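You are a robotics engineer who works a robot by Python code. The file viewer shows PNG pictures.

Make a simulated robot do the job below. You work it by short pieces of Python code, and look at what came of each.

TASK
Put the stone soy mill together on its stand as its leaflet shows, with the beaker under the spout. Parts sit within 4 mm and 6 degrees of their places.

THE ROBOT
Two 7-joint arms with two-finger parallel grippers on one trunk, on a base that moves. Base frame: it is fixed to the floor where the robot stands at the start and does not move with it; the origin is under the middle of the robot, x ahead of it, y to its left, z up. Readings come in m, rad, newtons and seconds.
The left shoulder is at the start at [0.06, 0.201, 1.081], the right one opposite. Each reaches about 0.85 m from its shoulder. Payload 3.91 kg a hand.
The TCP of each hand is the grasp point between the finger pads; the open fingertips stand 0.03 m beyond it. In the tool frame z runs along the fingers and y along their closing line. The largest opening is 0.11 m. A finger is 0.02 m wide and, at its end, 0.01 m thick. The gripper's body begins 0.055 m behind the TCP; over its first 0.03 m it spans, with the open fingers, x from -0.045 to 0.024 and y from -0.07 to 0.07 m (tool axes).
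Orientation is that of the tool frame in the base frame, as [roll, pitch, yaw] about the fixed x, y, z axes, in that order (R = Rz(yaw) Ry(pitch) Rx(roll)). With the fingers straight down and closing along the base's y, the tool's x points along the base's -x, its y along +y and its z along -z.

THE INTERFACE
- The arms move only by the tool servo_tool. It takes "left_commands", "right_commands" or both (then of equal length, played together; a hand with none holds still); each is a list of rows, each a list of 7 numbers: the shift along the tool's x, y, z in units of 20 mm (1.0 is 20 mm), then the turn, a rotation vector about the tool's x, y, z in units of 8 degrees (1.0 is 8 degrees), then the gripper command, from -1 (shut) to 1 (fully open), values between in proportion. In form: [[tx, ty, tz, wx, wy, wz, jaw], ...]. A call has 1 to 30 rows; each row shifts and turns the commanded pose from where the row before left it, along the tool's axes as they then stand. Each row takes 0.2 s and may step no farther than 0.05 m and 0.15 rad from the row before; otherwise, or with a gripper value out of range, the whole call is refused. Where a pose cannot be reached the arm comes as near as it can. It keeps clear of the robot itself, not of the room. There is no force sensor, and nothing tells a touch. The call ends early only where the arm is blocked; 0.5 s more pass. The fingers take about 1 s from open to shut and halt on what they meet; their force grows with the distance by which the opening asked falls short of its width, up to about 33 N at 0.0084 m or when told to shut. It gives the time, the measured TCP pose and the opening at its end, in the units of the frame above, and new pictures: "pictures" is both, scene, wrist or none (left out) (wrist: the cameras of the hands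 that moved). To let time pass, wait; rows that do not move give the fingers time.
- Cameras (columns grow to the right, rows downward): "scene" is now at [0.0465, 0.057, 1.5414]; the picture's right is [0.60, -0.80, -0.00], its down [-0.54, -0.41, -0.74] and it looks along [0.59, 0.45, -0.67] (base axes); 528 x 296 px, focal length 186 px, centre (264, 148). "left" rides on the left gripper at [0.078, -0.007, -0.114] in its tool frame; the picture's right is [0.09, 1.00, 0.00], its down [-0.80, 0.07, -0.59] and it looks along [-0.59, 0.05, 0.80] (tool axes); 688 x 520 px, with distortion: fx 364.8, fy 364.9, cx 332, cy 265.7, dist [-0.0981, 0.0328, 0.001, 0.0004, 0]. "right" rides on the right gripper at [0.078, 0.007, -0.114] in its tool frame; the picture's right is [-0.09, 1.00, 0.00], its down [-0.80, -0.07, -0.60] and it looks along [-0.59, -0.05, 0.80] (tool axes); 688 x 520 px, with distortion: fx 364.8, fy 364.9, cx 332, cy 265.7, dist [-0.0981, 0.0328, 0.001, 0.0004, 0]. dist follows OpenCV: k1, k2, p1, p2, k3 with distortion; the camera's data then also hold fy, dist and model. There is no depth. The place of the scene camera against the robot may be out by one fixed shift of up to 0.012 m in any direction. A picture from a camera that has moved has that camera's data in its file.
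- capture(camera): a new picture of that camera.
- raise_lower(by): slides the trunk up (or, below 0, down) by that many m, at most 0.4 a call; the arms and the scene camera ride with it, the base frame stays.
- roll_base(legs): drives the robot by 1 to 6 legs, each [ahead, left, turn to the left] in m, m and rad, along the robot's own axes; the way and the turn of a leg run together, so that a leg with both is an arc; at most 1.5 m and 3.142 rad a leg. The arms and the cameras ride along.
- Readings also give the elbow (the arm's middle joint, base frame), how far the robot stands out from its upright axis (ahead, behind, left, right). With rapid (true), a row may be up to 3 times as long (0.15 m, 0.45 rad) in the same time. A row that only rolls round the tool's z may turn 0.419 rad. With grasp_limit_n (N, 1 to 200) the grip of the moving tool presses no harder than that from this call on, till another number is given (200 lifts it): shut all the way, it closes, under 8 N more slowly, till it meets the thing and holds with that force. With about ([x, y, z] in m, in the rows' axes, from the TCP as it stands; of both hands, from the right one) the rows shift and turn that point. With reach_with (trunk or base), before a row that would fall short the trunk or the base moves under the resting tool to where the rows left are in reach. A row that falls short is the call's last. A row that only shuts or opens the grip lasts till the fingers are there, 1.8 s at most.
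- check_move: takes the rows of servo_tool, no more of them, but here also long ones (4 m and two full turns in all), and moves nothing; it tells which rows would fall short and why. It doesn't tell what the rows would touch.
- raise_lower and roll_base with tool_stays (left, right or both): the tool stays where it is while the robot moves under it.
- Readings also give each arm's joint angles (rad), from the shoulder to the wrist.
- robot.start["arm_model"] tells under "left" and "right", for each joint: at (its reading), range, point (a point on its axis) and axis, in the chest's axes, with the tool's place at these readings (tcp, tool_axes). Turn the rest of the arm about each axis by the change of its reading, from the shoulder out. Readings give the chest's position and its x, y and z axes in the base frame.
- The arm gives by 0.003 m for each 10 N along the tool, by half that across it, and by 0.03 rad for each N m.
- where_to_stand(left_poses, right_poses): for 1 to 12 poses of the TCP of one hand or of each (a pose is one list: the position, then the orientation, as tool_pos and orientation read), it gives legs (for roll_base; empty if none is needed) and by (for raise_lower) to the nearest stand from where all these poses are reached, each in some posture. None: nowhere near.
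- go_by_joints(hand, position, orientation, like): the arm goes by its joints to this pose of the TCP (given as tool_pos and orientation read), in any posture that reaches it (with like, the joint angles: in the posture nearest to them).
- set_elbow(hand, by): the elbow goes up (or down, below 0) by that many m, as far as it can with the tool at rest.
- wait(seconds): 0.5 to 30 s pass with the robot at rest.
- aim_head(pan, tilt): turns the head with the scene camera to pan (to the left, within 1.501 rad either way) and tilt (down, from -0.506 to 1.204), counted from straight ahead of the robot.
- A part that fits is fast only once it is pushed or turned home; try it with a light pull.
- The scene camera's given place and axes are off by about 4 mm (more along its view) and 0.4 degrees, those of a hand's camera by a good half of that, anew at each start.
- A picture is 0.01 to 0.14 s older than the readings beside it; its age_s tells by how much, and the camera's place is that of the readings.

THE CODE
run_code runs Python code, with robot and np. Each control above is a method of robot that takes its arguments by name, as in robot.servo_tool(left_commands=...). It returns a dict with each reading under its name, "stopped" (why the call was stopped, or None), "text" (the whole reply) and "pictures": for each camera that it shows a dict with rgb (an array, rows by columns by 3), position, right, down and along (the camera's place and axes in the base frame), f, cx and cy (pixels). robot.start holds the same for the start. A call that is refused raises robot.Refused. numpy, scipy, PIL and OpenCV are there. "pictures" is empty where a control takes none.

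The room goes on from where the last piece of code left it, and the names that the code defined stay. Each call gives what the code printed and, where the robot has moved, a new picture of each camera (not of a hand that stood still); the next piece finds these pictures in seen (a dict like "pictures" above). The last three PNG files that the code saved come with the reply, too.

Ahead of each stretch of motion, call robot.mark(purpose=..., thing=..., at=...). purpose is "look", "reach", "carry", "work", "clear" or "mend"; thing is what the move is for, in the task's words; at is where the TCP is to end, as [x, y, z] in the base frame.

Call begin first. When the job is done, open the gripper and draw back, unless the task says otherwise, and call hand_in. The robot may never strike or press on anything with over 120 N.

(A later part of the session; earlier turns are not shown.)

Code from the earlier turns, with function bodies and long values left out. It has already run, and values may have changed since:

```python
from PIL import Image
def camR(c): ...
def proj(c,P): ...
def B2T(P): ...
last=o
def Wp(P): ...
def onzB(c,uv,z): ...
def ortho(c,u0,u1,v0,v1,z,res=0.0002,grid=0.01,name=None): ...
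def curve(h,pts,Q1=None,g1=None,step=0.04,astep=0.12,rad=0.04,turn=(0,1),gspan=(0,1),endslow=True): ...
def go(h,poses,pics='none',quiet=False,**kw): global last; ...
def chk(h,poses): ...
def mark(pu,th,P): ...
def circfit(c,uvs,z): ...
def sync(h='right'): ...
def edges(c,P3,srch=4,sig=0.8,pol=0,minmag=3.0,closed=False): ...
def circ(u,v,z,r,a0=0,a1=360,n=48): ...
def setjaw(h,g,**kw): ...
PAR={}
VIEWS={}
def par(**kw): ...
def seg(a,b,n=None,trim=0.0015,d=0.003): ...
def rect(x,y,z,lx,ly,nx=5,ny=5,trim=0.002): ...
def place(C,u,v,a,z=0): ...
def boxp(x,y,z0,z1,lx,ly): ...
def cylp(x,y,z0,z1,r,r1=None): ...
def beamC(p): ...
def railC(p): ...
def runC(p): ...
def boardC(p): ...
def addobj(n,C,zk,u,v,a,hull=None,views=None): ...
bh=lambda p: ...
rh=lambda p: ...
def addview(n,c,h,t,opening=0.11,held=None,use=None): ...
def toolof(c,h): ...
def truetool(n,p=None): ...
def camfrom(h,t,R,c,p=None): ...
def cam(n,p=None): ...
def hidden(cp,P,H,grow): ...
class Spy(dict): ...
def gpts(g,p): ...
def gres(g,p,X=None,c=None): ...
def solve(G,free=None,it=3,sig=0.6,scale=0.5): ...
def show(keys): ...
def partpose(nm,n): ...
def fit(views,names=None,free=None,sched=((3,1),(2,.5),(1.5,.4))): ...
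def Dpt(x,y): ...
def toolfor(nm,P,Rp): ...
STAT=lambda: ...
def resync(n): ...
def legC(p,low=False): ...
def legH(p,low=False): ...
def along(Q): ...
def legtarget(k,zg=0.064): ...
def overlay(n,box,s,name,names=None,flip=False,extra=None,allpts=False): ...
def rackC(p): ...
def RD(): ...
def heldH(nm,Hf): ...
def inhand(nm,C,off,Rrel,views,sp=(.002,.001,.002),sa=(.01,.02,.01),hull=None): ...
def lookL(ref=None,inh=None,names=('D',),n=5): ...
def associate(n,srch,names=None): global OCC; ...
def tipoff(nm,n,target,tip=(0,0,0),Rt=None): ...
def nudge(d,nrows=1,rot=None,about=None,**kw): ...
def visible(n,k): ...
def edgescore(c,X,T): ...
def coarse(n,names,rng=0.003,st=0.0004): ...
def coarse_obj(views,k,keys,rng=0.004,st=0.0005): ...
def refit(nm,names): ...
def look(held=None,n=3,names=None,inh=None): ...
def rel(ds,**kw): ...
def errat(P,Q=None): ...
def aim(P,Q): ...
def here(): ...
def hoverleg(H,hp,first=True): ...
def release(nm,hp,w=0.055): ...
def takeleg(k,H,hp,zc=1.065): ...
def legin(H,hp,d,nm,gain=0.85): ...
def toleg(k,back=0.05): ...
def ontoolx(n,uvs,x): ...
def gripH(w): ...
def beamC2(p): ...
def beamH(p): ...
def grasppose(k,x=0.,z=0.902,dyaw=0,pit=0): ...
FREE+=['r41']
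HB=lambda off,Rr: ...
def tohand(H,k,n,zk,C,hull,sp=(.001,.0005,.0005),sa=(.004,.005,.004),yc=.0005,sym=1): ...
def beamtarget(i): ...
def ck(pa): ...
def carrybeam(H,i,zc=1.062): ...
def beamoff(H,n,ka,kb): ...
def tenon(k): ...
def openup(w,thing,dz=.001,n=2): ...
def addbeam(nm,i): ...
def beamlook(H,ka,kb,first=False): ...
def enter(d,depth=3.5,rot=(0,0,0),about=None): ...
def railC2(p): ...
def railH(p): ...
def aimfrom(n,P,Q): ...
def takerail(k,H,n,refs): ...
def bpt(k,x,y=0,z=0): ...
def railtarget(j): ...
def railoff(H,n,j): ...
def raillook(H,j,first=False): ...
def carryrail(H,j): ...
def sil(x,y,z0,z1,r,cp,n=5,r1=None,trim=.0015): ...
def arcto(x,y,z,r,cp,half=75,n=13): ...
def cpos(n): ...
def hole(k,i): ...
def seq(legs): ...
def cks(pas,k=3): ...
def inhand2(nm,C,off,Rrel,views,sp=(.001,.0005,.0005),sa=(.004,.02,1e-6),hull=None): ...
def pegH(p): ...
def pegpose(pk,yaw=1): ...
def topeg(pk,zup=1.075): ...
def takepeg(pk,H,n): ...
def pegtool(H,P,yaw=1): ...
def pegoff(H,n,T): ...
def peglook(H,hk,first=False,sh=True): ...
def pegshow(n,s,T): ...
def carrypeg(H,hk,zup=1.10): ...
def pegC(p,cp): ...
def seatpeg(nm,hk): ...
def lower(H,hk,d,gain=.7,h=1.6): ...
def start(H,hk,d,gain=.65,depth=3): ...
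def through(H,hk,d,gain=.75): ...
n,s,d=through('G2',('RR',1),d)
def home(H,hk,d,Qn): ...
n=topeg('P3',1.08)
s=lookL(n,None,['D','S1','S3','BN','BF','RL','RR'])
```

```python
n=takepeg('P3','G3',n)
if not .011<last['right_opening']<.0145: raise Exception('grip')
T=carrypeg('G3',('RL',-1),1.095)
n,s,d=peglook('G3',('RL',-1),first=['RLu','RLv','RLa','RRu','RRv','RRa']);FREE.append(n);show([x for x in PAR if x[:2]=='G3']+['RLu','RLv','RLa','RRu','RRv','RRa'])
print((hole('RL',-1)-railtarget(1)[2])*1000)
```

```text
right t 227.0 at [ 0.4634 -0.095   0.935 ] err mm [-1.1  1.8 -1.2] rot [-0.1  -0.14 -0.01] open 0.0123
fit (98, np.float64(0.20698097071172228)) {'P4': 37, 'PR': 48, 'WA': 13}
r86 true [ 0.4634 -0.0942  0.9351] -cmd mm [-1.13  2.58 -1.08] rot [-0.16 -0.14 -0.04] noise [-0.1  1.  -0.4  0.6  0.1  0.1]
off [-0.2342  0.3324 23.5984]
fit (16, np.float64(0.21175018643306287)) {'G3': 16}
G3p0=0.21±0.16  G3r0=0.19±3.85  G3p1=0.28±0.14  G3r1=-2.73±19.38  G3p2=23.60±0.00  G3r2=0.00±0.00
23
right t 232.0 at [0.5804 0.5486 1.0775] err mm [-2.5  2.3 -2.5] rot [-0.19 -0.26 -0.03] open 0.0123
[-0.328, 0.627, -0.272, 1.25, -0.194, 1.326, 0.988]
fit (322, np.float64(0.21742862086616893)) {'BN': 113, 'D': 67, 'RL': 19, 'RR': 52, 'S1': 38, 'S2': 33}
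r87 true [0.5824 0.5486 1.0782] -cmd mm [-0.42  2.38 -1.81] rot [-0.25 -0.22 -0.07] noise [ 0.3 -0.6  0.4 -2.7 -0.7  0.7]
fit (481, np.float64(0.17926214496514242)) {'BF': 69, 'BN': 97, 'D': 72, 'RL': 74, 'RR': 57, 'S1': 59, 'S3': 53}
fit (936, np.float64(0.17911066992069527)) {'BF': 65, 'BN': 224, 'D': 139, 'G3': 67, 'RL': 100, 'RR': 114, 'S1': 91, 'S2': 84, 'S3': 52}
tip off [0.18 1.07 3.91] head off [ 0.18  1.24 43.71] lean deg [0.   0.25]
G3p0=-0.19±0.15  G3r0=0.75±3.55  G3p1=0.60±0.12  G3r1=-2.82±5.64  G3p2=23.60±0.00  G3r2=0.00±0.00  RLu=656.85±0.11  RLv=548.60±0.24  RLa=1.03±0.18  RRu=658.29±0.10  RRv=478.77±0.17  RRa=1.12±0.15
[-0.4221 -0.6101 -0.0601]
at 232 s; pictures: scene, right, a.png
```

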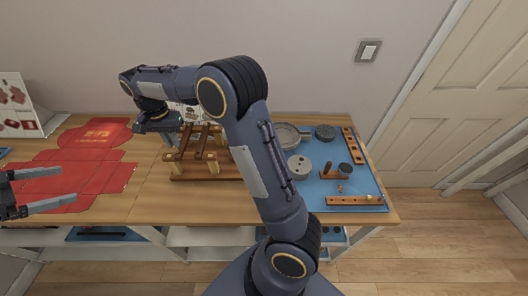

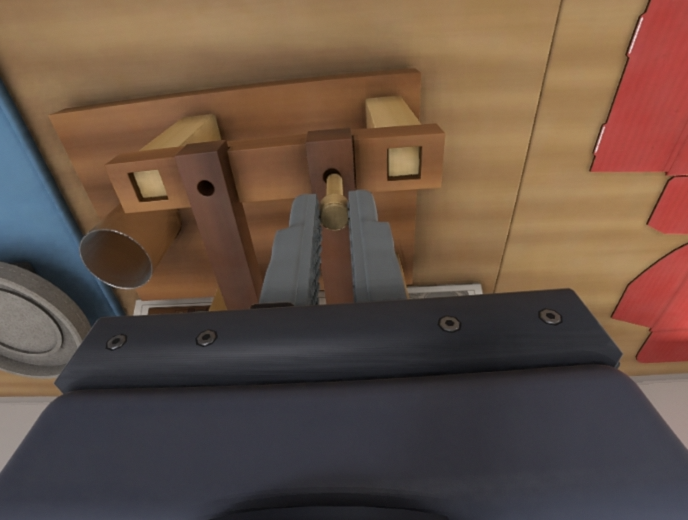

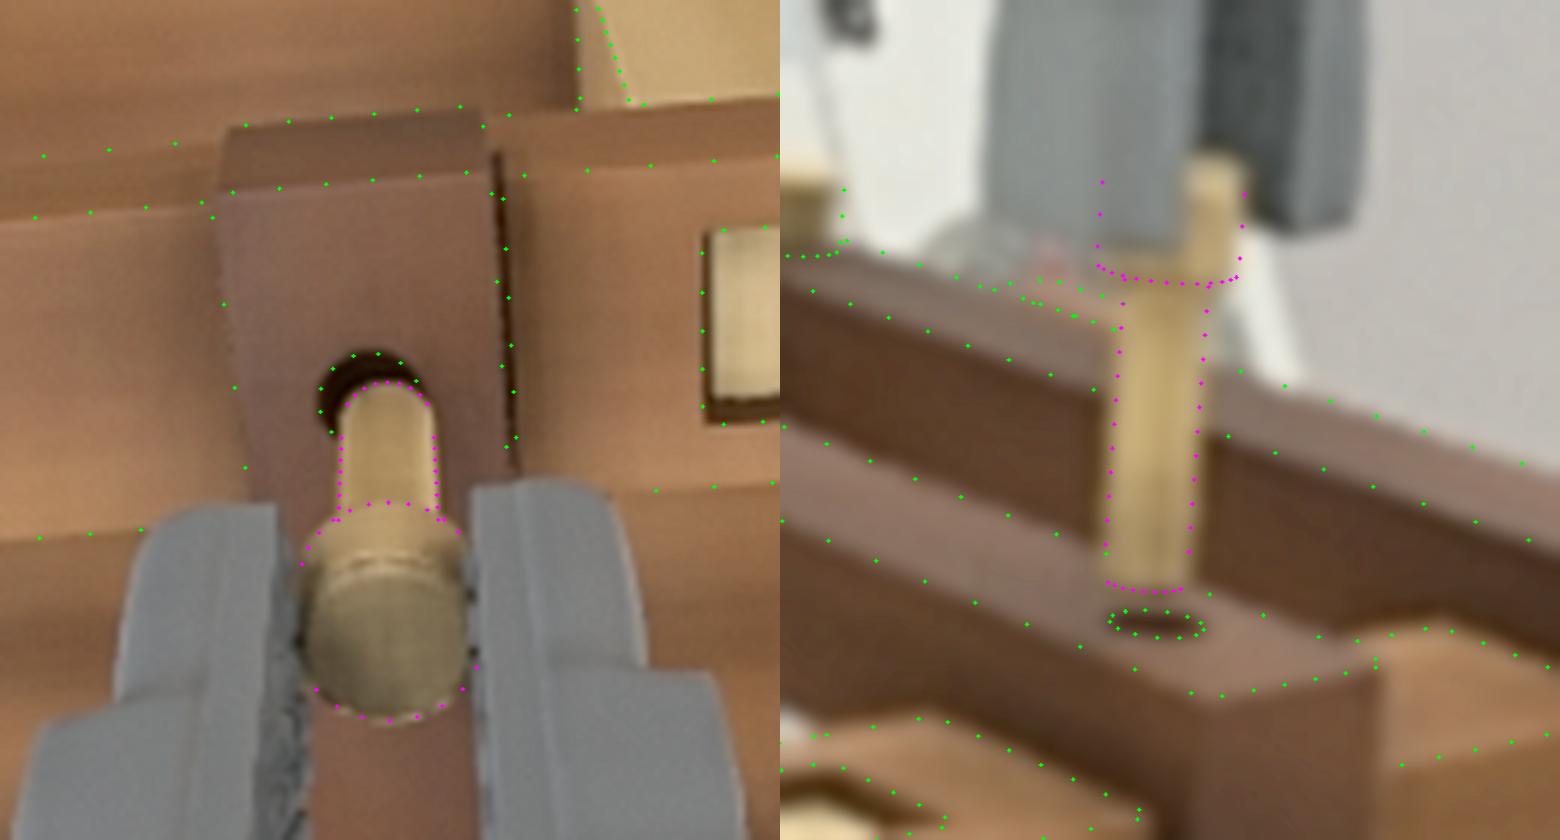

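```python
def entered(n,d):
    t,R=truetool(n);ez=(t-VIEWS[n]['cmd'][0])[2]*1000;print('ez',ez);return d[2]<-1.8
n,s,d=lower('G3',('RL',-1),d,gain=.65,h=1.4)
if np.linalg.norm(d[:2])<1.5:
    n,s,d=start('G3',('RL',-1),d,gain=.6)
```

```text
right t 232.9 at [0.5822 0.5469 1.0752] err mm [-0.6  1.4 -2.3] rot [-0.08 -0.32 -0.03] open 0.0123
fit (331, np.float64(0.170032698205658)) {'BN': 115, 'D': 68, 'RL': 19, 'RR': 52, 'S1': 40, 'S2': 37}
r88 true [0.5818 0.5478 1.0758] -cmd mm [-0.91  2.22 -1.61] rot [-0.12 -0.3  -0.05] noise [ 0.1 -0.5 -0.1 -0.1 -1.9 -1.3]
fit (475, np.float64(0.17180397231484645)) {'BF': 65, 'BN': 103, 'D': 72, 'RL': 65, 'RR': 59, 'S1': 59, 'S3': 52}
fit (931, np.float64(0.18727184888462786)) {'BF': 64, 'BN': 219, 'D': 140, 'G3': 67, 'RL': 91, 'RR': 113, 'S1': 95, 'S2': 90, 'S3': 52}
tip off [0.12 0.93 1.58] head off [ 0.09  1.05 41.37] lean deg [-0.03  0.18]
right t 233.9 at [0.5813 0.5476 1.0697] err mm [-1.4  2.7 -3.2] rot [-0.19 -0.26 -0.03] open 0.0123
fit (328, np.float64(0.18768462182954798)) {'BN': 118, 'D': 71, 'RL': 17, 'RR': 51, 'S1': 40, 'S2': 31}
r89 true [0.5813 0.547  1.0711] -cmd mm [-1.36  1.97 -1.79] rot [-0.2  -0.25 -0.06] noise [-0.5  0.5 -0.1  0.5 -1.9  1. ]
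fit (465, np.float64(0.18170394774116874)) {'BF': 64, 'BN': 103, 'D': 70, 'RL': 62, 'RR': 55, 'S1': 60, 'S3': 51}
fit (892, np.float64(0.18721343452944145)) {'BF': 64, 'BN': 223, 'D': 141, 'G3': 44, 'RL': 82, 'RR': 108, 'S1': 96, 'S2': 82, 'S3': 52}
tip off [-0.45  0.04 -3.25] head off [-0.43  0.22 36.55] lean deg [0.02 0.26]
at 234 s; pictures: scene, right, a.png
```

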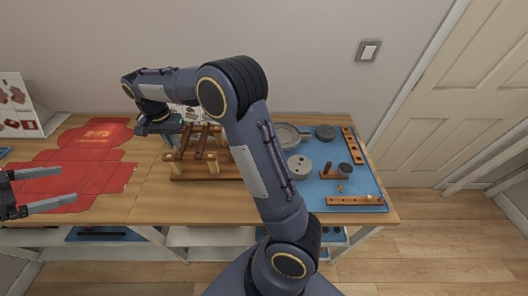

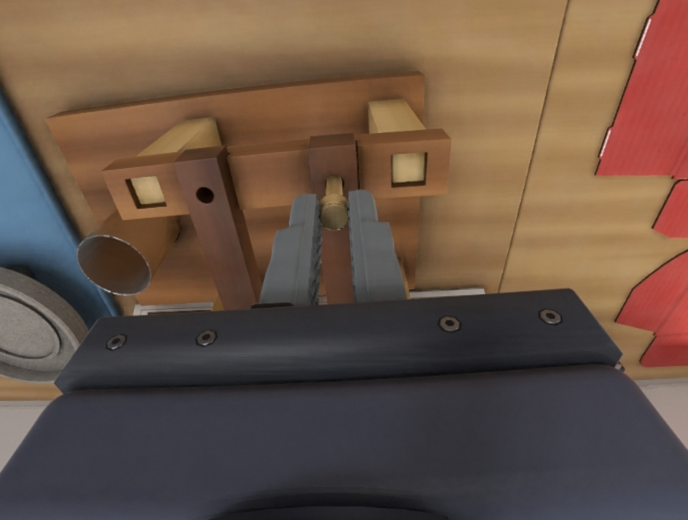

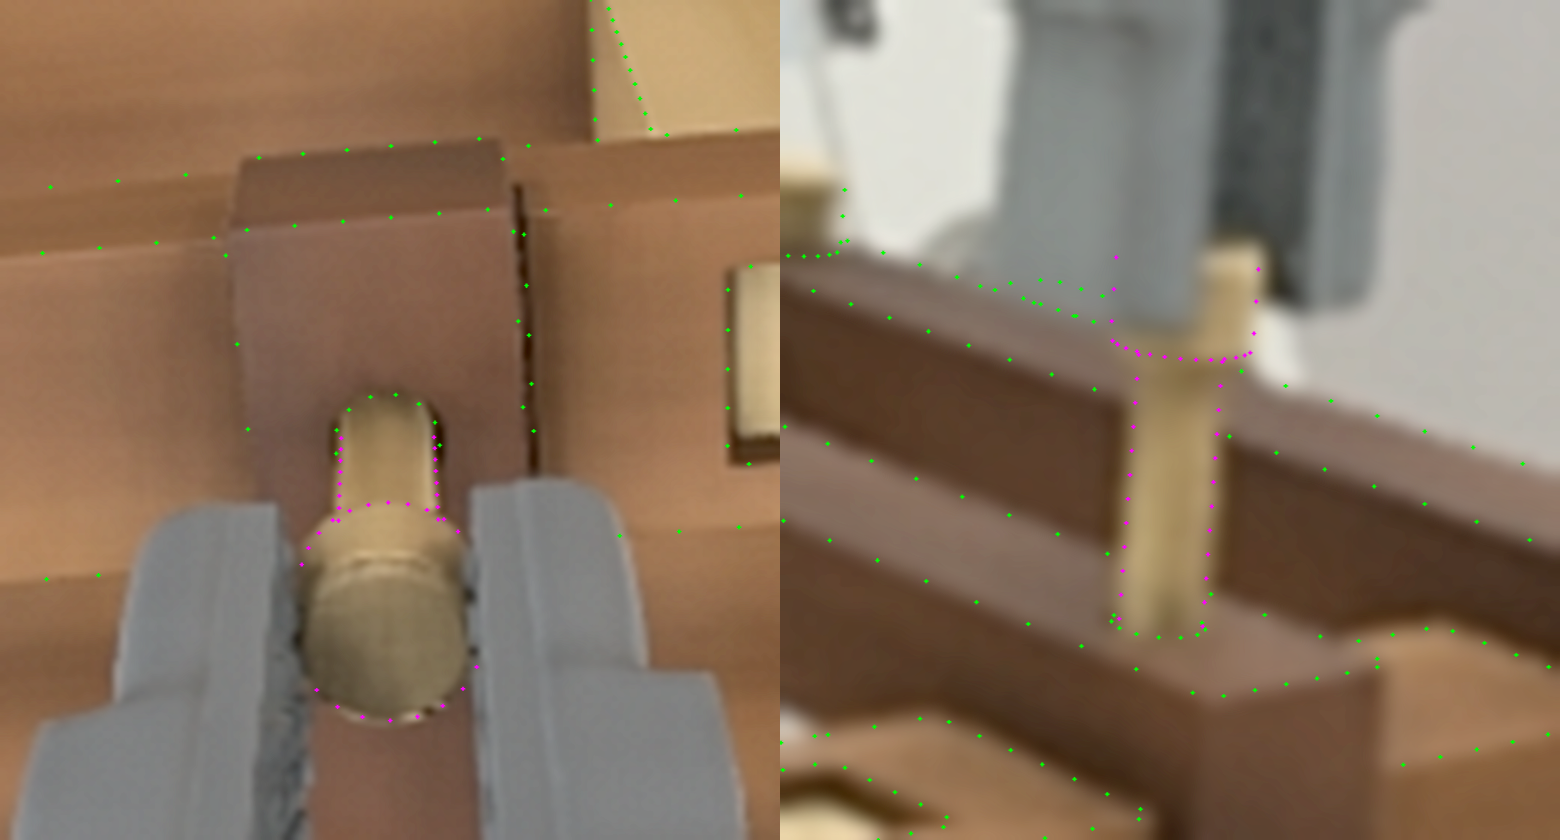

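```python
n,s,d=through('G3',('RL',-1),d,gain=.6)
if d[2]>-22.3: raise Exception('stopped at beam')
home('G3',('RL',-1),d,'Q3')
Image.open('a.png').save('c.png')
n=topeg('P4',1.08)
s=lookL(n,None,['D','S1','S3','BN','BF','RL','RR']);overlay(s,(240,70,440,190),6,'b.png',flip=True)
```

```text
right t 235.3 at [0.5828 0.5486 1.0506] err mm [-0.4  3.3 -2. ] rot [-0.08 -0.32 -0.03] open 0.0123
fit (307, np.float64(0.20391443780242036)) {'BN': 117, 'D': 55, 'RL': 12, 'RR': 48, 'S1': 40, 'S2': 35}
r90 true [0.5819 0.5481 1.0509] -cmd mm [-1.35  2.75 -1.69] rot [-0.16 -0.3  -0.05] noise [-0.2 -0.9  0.2 -1.4 -1.6 -1.3]
fit (450, np.float64(0.1767312174530547)) {'BF': 64, 'BN': 102, 'D': 71, 'RL': 61, 'RR': 42, 'S1': 59, 'S3': 51}
fit (833, np.float64(0.1934243212882675)) {'BF': 66, 'BN': 228, 'D': 126, 'G3': 10, 'RL': 74, 'RR': 94, 'S1': 96, 'S2': 87, 'S3': 52}
tip off [  0.13   1.2  -23.39] head off [ 0.11  1.36 16.41] lean deg [-0.03  0.23]
right t 236.1 at [0.5822 0.548  1.0446] err mm [-1.   2.6  2.9] rot [ 0.28 -0.31 -0.15] open 0.0123
fit (309, np.float64(0.18086640580995392)) {'BN': 117, 'D': 54, 'RL': 12, 'RR': 50, 'S1': 41, 'S2': 35}
r91 true [0.5813 0.5473 1.0451] -cmd mm [-1.94  1.95  3.41] rot [ 0.16 -0.43 -0.06] noise [-0.4 -0.1  0.2 -1.3  0.5 -0.6]
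fit (447, np.float64(0.1914227730117079)) {'BF': 66, 'BN': 100, 'D': 71, 'RL': 53, 'RR': 41, 'S1': 60, 'S3': 56}
fit (820, np.float64(0.1820820998931753)) {'BF': 63, 'BN': 225, 'D': 123, 'G3': 10, 'RL': 68, 'RR': 94, 'S1': 100, 'S2': 85, 'S3': 52}
tip off [ -0.31   0.76 -29.2 ] head off [-0.42  0.68 10.6 ] lean deg [-0.17 -0.11]
right t 236.8 at [0.5811 0.5461 1.046 ] err mm [-2.1  0.7 -0.7] rot [ 0.1   0.09 -0.03] open 0.0285
right t 241.4 at [ 0.4609 -0.138   0.9582] err mm [-3.8  1.5 -0.9] rot [ 0.03 -0.05 -0.06] open 0.0285
21 [-0.129, -0.969, -1.293, 1.918, -1.107, 1.3, -0.145]
fit (117, np.float64(0.19606286104966317)) {'P4': 33, 'PR': 51, 'WA': 33}
r92 true [ 0.4616 -0.1381  0.9581] -cmd mm [-3.13  1.52 -0.97] rot [-0.    0.01 -0.06] noise [ 0.4  0.3 -0.6  0.2  0.4  0.1]
fit (490, np.float64(0.17824606795161196)) {'BF': 71, 'BN': 108, 'D': 74, 'RL': 61, 'RR': 63, 'S1': 61, 'S3': 52}
at 241 s; pictures: scene, right, c.png, a.png, b.png
```

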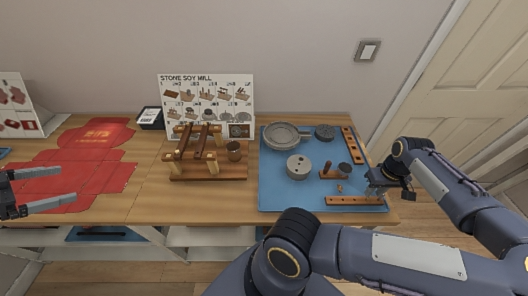

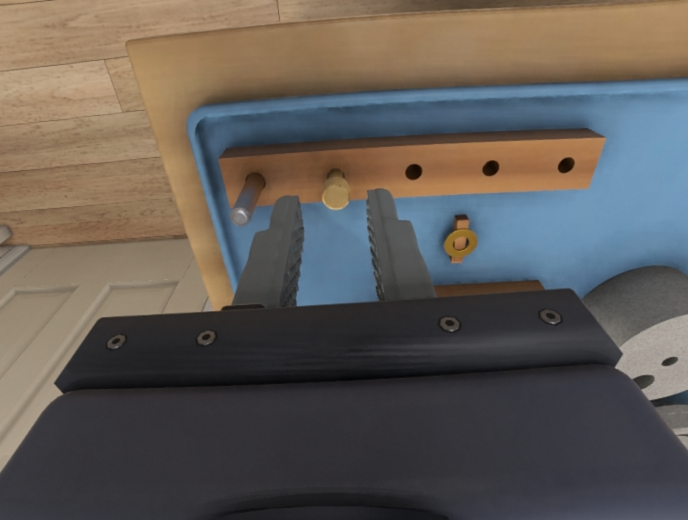

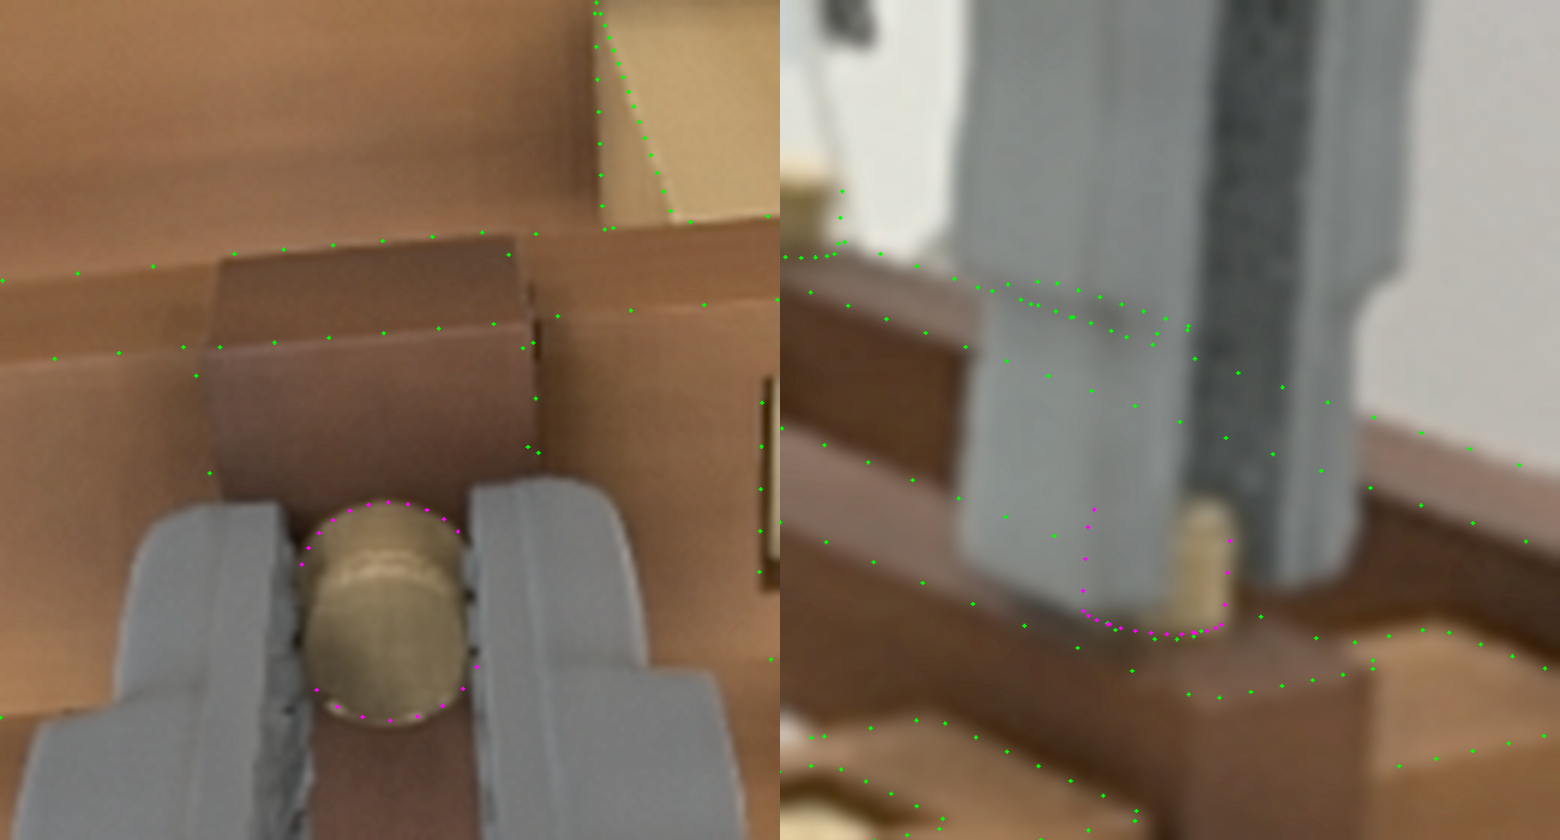

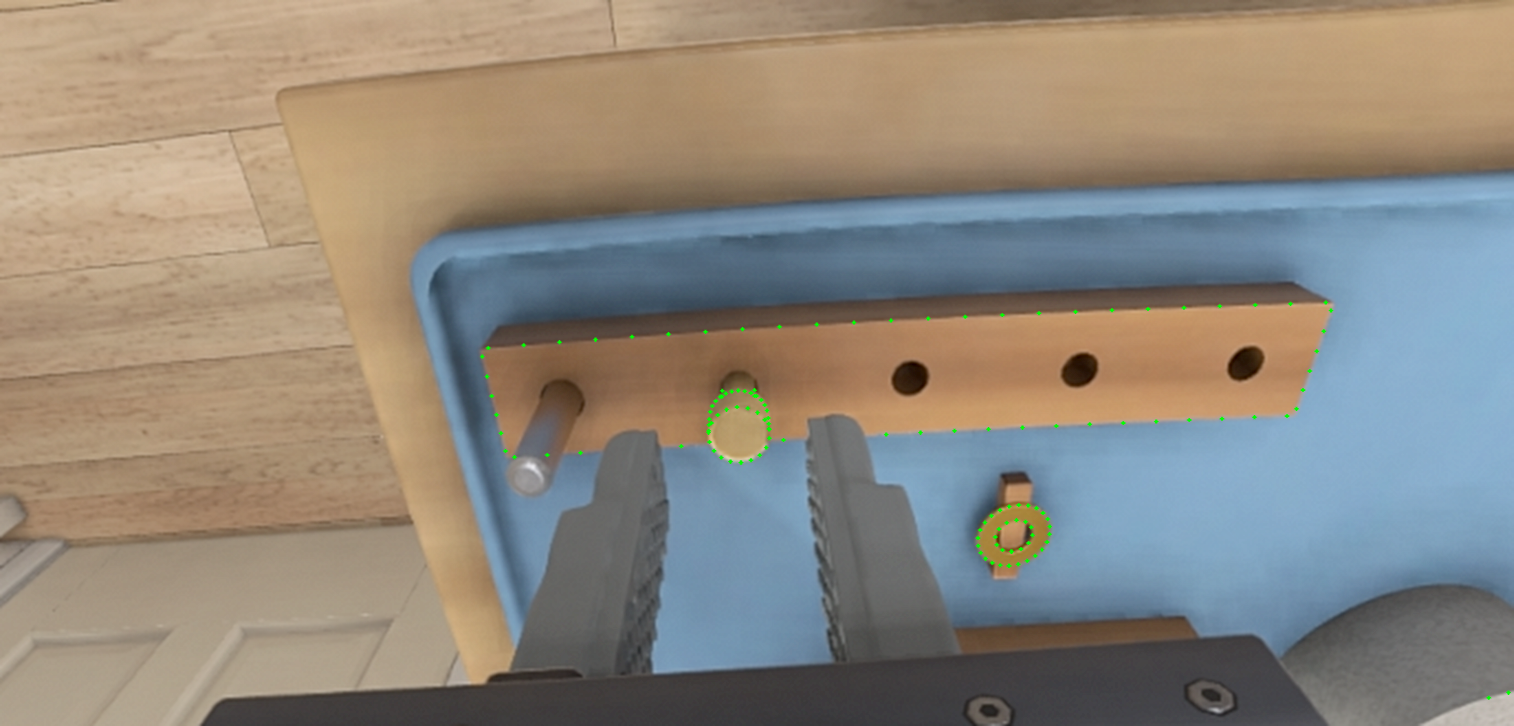

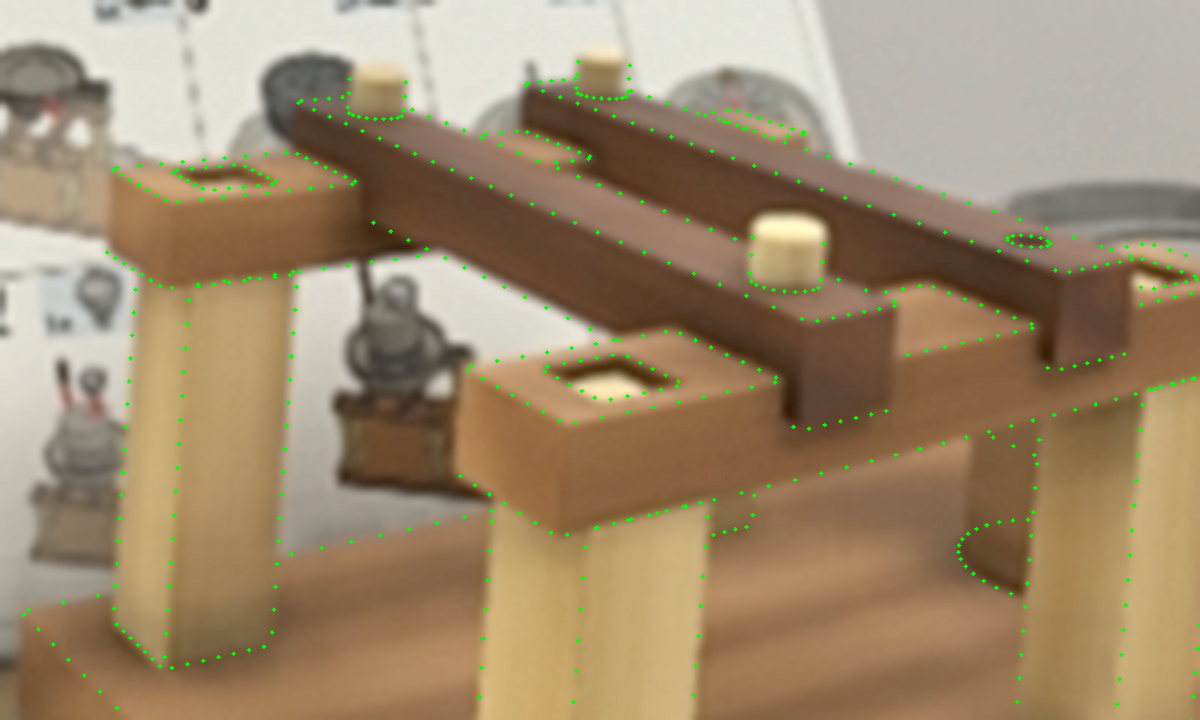

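```python
n=takepeg('P4','G4',n)
if not .011<last['right_opening']<.0145: raise Exception('grip')
T=carrypeg('G4',('RR',-1),1.095)
n,s,d=peglook('G4',('RR',-1),first=['RLu','RLv','RLa','RRu','RRv','RRa']);FREE.append(n);show([x for x in PAR if x[:2]=='G4']+['RLu','RLv','RLa','RRu','RRv','RRa'])
print((hole('RR',-1)-railtarget(-1)[2])*1000)
```

```text
right t 243.3 at [ 0.464  -0.1393  0.9345] err mm [-2.4 -0.2 -0.2] rot [ 0.15 -0.33 -0.03] open 0.0124
fit (88, np.float64(0.14781494119325791)) {'PR': 51, 'WA': 37}
r93 true [ 0.4635 -0.1383  0.9337] -cmd mm [-2.84  0.86 -0.95] rot [ 0.13 -0.31 -0.03] noise [-0.5 -0.1 -0.1 -0.5 -0.7  0.6]
off [-0.0093  1.2328 22.2297]
fit (18, np.float64(0.22929078686104853)) {'G4': 18}
G4p0=0.41±0.16  G4r0=-0.84±3.87  G4p1=0.69±0.14  G4r1=-0.82±19.53  G4p2=22.23±0.00  G4r2=0.00±0.00
23
right t 248.4 at [0.5837 0.4767 1.0762] err mm [-0.4  1.3 -2.7] rot [ 0.06 -0.35 -0.06] open 0.0123
[-0.227, 0.436, -0.199, 1.491, -0.284, 1.246, 0.972]
fit (322, np.float64(0.2421394487394269)) {'BN': 110, 'D': 67, 'RL': 47, 'RR': 22, 'S1': 37, 'S2': 33, 'S3': 6}
r94 true [0.5843 0.4766 1.0766] -cmd mm [ 0.3   1.27 -2.28] rot [ 0.04 -0.33 -0.08] noise [ 0.5 -1.5  0.1  0.7 -1.2 -1.1]
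fit (486, np.float64(0.16672690744386387)) {'BF': 69, 'BN': 109, 'D': 74, 'RL': 60, 'RR': 63, 'S1': 59, 'S3': 52}
fit (906, np.float64(0.17591873622266513)) {'BF': 60, 'BN': 209, 'D': 141, 'G4': 63, 'RL': 114, 'RR': 89, 'S1': 94, 'S2': 78, 'S3': 58}
tip off [1.08 0.65 3.66] head off [ 1.27  0.65 43.46] lean deg [0.27 0.01]
G4p0=-0.11±0.16  G4r0=-1.19±3.65  G4p1=0.95±0.13  G4r1=4.60±5.67  G4p2=22.23±0.00  G4r2=0.00±0.00  RLu=657.02±0.11  RLv=549.26±0.13  RLa=0.96±0.12  RRu=658.34±0.12  RRv=479.21±0.26  RRa=1.19±0.19
[-0.0682 -0.2374 -0.0601]
at 248 s; pictures: scene, right, a.png
```

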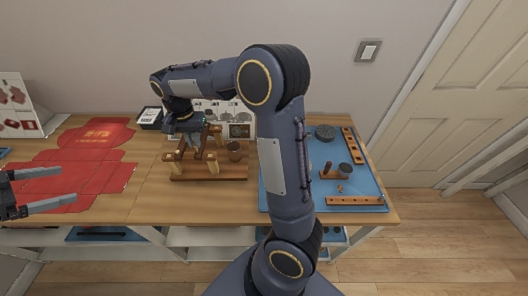

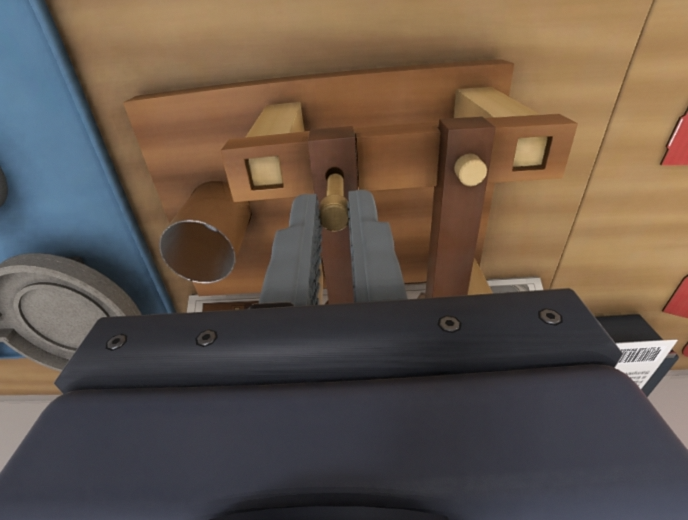

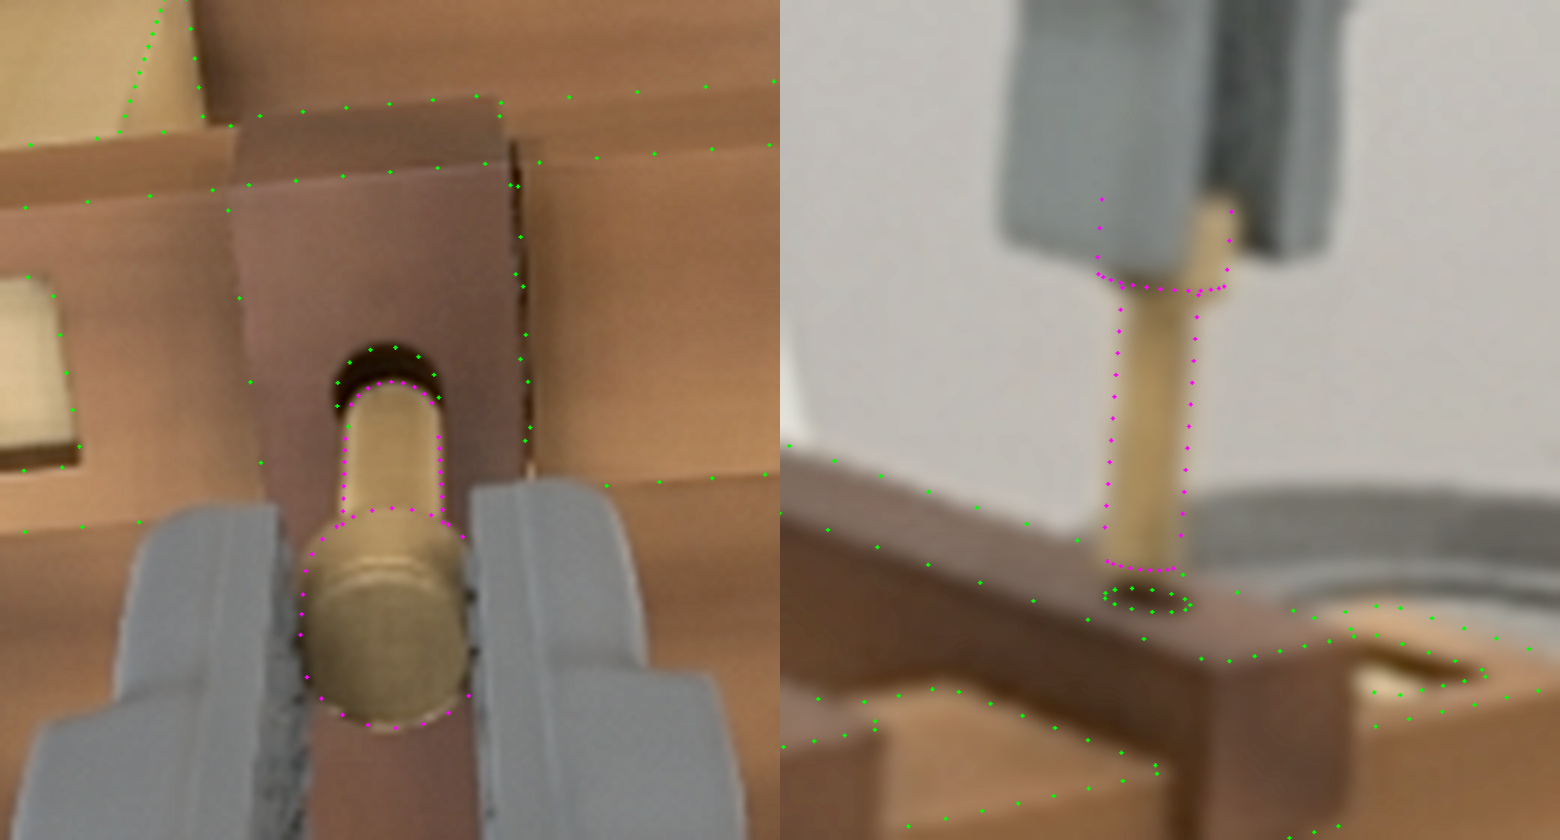

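```python
n,s,d=lower('G4',('RR',-1),d,gain=.75,h=1.4)
if np.linalg.norm(d[:2])<1.5:
    n,s,d=start('G4',('RR',-1),d,gain=.6)
    if d[2]<-2.3:
        Image.open('a.png').save('c.png')
        n,s,d=through('G4',('RR',-1),d,gain=.6)
```

```text
right t 249.0 at [0.5833 0.477  1.0751] err mm [ 0.1  2.1 -1.5] rot [ 0.06 -0.35 -0.06] open 0.0123
fit (313, np.float64(0.1755596201520076)) {'BN': 112, 'D': 68, 'RL': 46, 'RR': 17, 'S1': 38, 'S2': 32}
r95 true [0.5831 0.477  1.0751] -cmd mm [-0.11  2.1  -1.51] rot [-0.07 -0.31 -0.09] noise [ 0.6  0.4  0.4  0.8 -2.1 -1.4]
fit (459, np.float64(0.15259889270969013)) {'BF': 62, 'BN': 95, 'D': 74, 'RL': 62, 'RR': 56, 'S1': 58, 'S3': 52}
fit (889, np.float64(0.16326628437501378)) {'BF': 62, 'BN': 207, 'D': 142, 'G4': 64, 'RL': 111, 'RR': 77, 'S1': 94, 'S2': 81, 'S3': 51}
tip off [-0.24  0.26  2.12] head off [-0.03  0.28 41.92] lean deg [0.3  0.03]
right t 250.1 at [0.5838 0.4755 1.0694] err mm [ 0.5  0.8 -2.1] rot [ 0.06 -0.35 -0.06] open 0.0123
fit (310, np.float64(0.1676712716355137)) {'BN': 114, 'D': 67, 'RL': 45, 'RR': 17, 'S1': 38, 'S2': 29}
r96 true [0.5833 0.4768 1.0693] -cmd mm [-0.03  2.08 -2.19] rot [-0.02 -0.34 -0.11] noise [-0.5 -0.  -0.8 -0.8 -0.9 -0.8]
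fit (453, np.float64(0.14396874636429632)) {'BF': 62, 'BN': 95, 'D': 73, 'RL': 62, 'RR': 53, 'S1': 58, 'S3': 50}
fit (849, np.float64(0.15768905903702501)) {'BF': 59, 'BN': 209, 'D': 140, 'G4': 39, 'RL': 109, 'RR': 71, 'S1': 93, 'S2': 78, 'S3': 51}
tip off [ 0.01  0.12 -3.64] head off [ 0.19  0.11 36.15] lean deg [ 0.26 -0.02]
right t 251.5 at [0.5828 0.4761 1.0483] err mm [-0.6  1.3 -3.3] rot [ 0.06 -0.35 -0.06] open 0.0123
fit (285, np.float64(0.1714661731193972)) {'BN': 112, 'D': 50, 'RL': 38, 'RR': 14, 'S1': 37, 'S2': 34}
r97 true [0.5832 0.4765 1.0488] -cmd mm [-0.17  1.66 -2.83] rot [-0.05 -0.3  -0.13] noise [-0.2 -0.2  0.7  0.  -0.7 -0.6]
fit (452, np.float64(0.1640612492935124)) {'BF': 63, 'BN': 92, 'D': 73, 'RL': 63, 'RR': 52, 'S1': 58, 'S3': 51}
fit (790, np.float64(0.15984009752848918)) {'BF': 59, 'BN': 204, 'D': 122, 'G4': 11, 'RL': 102, 'RR': 64, 'S1': 93, 'S2': 83, 'S3': 52}
tip off [ -0.13  -0.26 -24.15] head off [ 0.07 -0.26 15.65] lean deg [0.29 0.01]
at 251 s; pictures: scene, right, c.png, a.png
```

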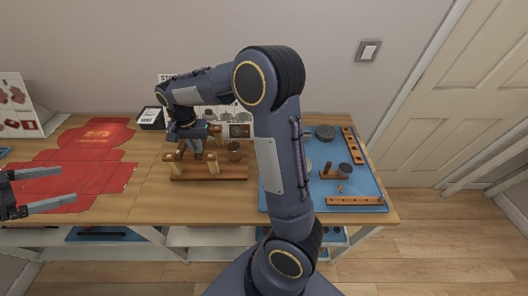

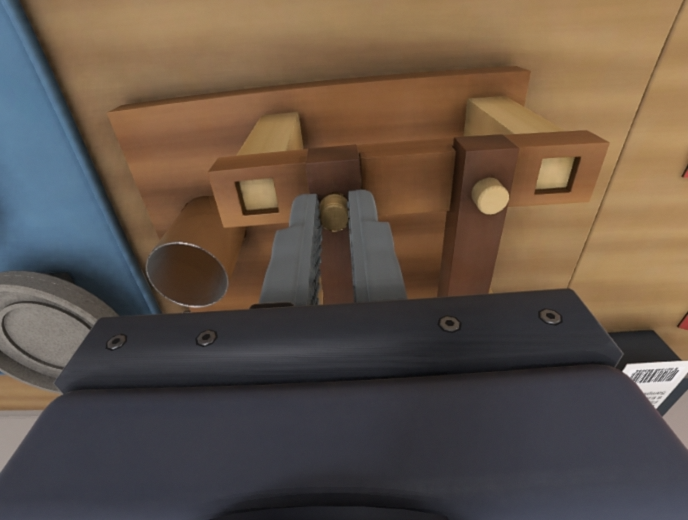

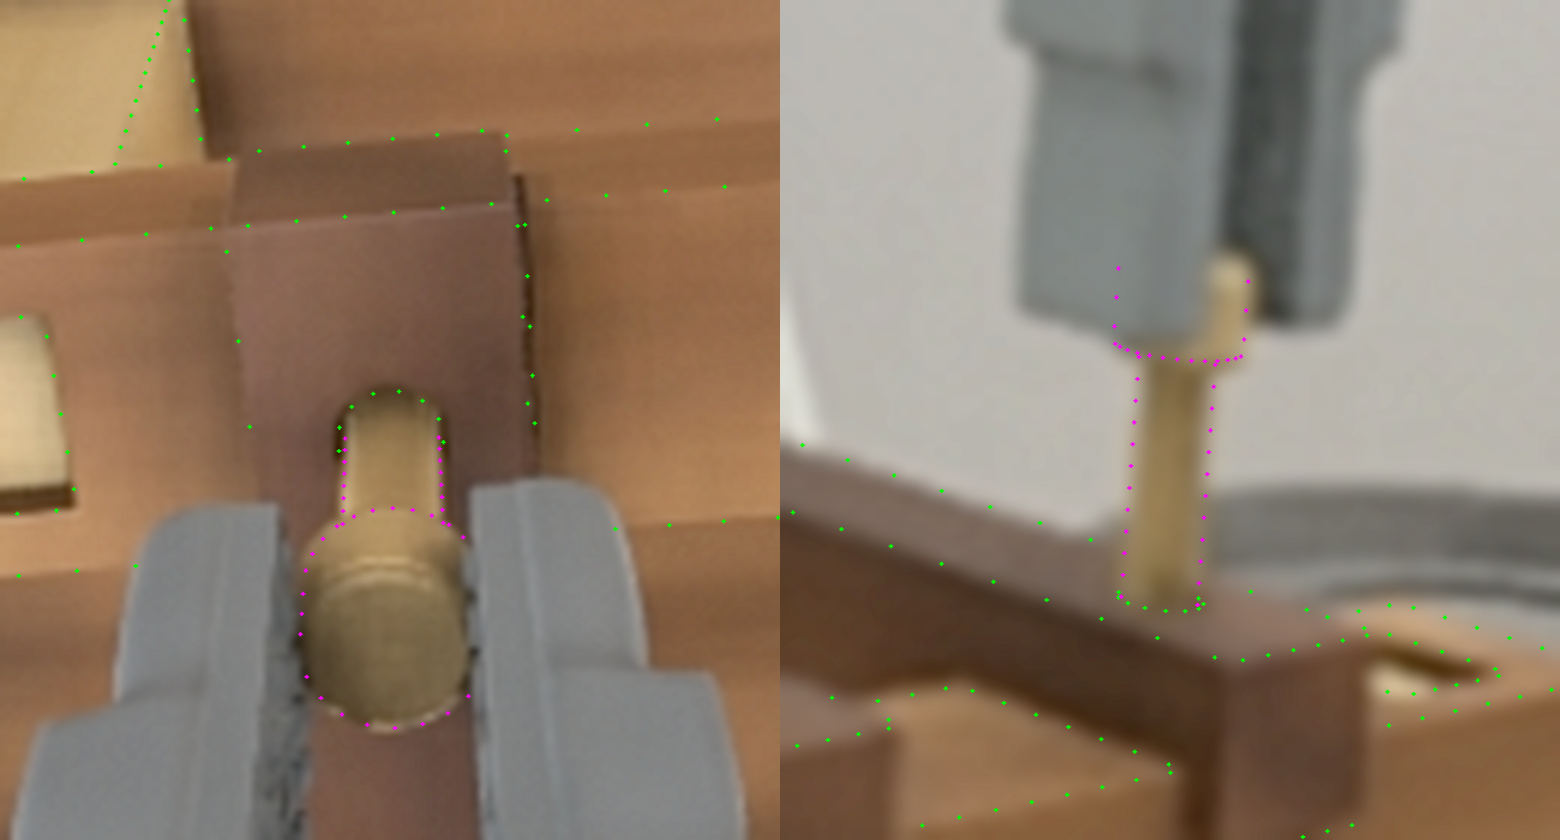

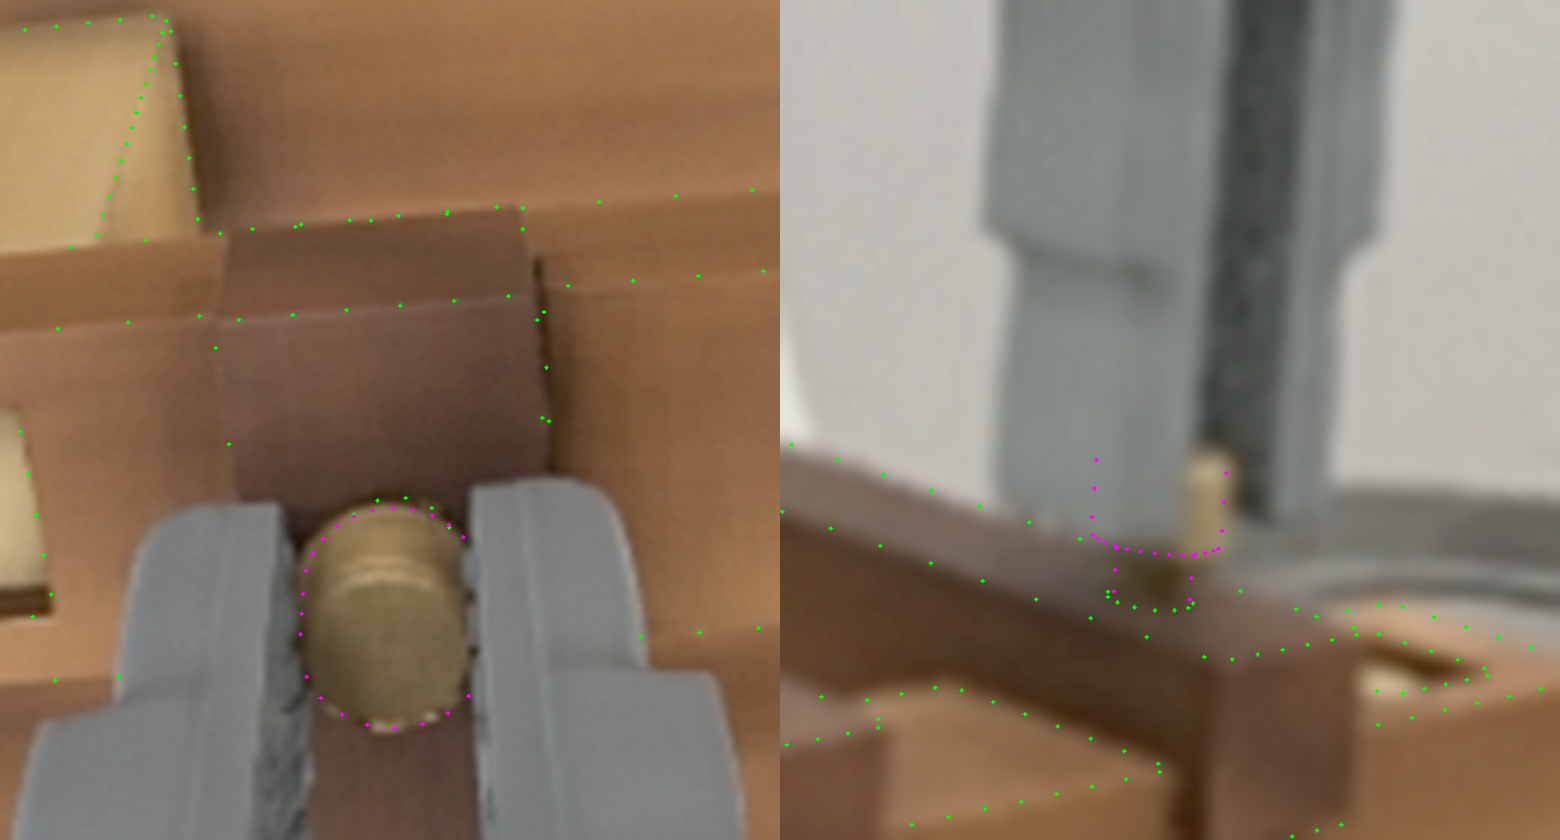

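```python
home('G4',('RR',-1),d,'Q4')
C0=np.array([.80,.165,.905]);rows=[]
for n_ in VIEWS:
    if n_[0]=='s' and n_ not in('s15','s60'): continue
    c=cam(n_);q=(Wp(C0)-c['position'])@camR(c);uv=proj(c,Wp(C0)[None])[0]
    if q[2]>.05 and np.hypot(q[0],q[1])<1.2*q[2] and -10<uv[0]<698 and 0<uv[1]<(320 if VIEWS[n_]['h']=='right' else 520): print(n_,B2T(c['position']).round(3),uv.round(0),round(np.linalg.norm(q),3))
```

```text
right t 252.2 at [0.5818 0.4765 1.0433] err mm [-1.6  1.7  1.8] rot [ 0.23 -0.52 -0.06] open 0.0123
fit (284, np.float64(0.16950370645393942)) {'BN': 114, 'D': 49, 'RL': 37, 'RR': 12, 'S1': 38, 'S2': 34}
r98 true [0.5821 0.4765 1.0444] -cmd mm [-1.31  1.69  2.92] rot [ 0.13 -0.44 -0.1 ] noise [ 1.1  0.8  0.5 -1.4  1.4 -0.3]
fit (446, np.float64(0.16136578464720475)) {'BF': 61, 'BN': 93, 'D': 77, 'RL': 60, 'RR': 46, 'S1': 58, 'S3': 51}
fit (789, np.float64(0.1633585931832406)) {'BF': 58, 'BN': 209, 'D': 127, 'G4': 8, 'RL': 101, 'RR': 57, 'S1': 94, 'S2': 83, 'S3': 52}
tip off [ -1.13  -0.04 -28.54] head off [-1.03 -0.16 11.26] lean deg [ 0.14 -0.18]
Traceback (most recent call last):
  File "code121", line 1, in <module>
    home('G4',('RR',-1),d,'Q4')
    ~~~~^^^^^^^^^^^^^^^^^^^^^^^
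  File "code115", line 4, in home
    if d[2]>-29: raise Exception('not home')
                 ^^^^^^^^^^^^^^^^^^^^^^^^^^^
Exception: not home
at 252 s; pictures: scene, right, a.png
```

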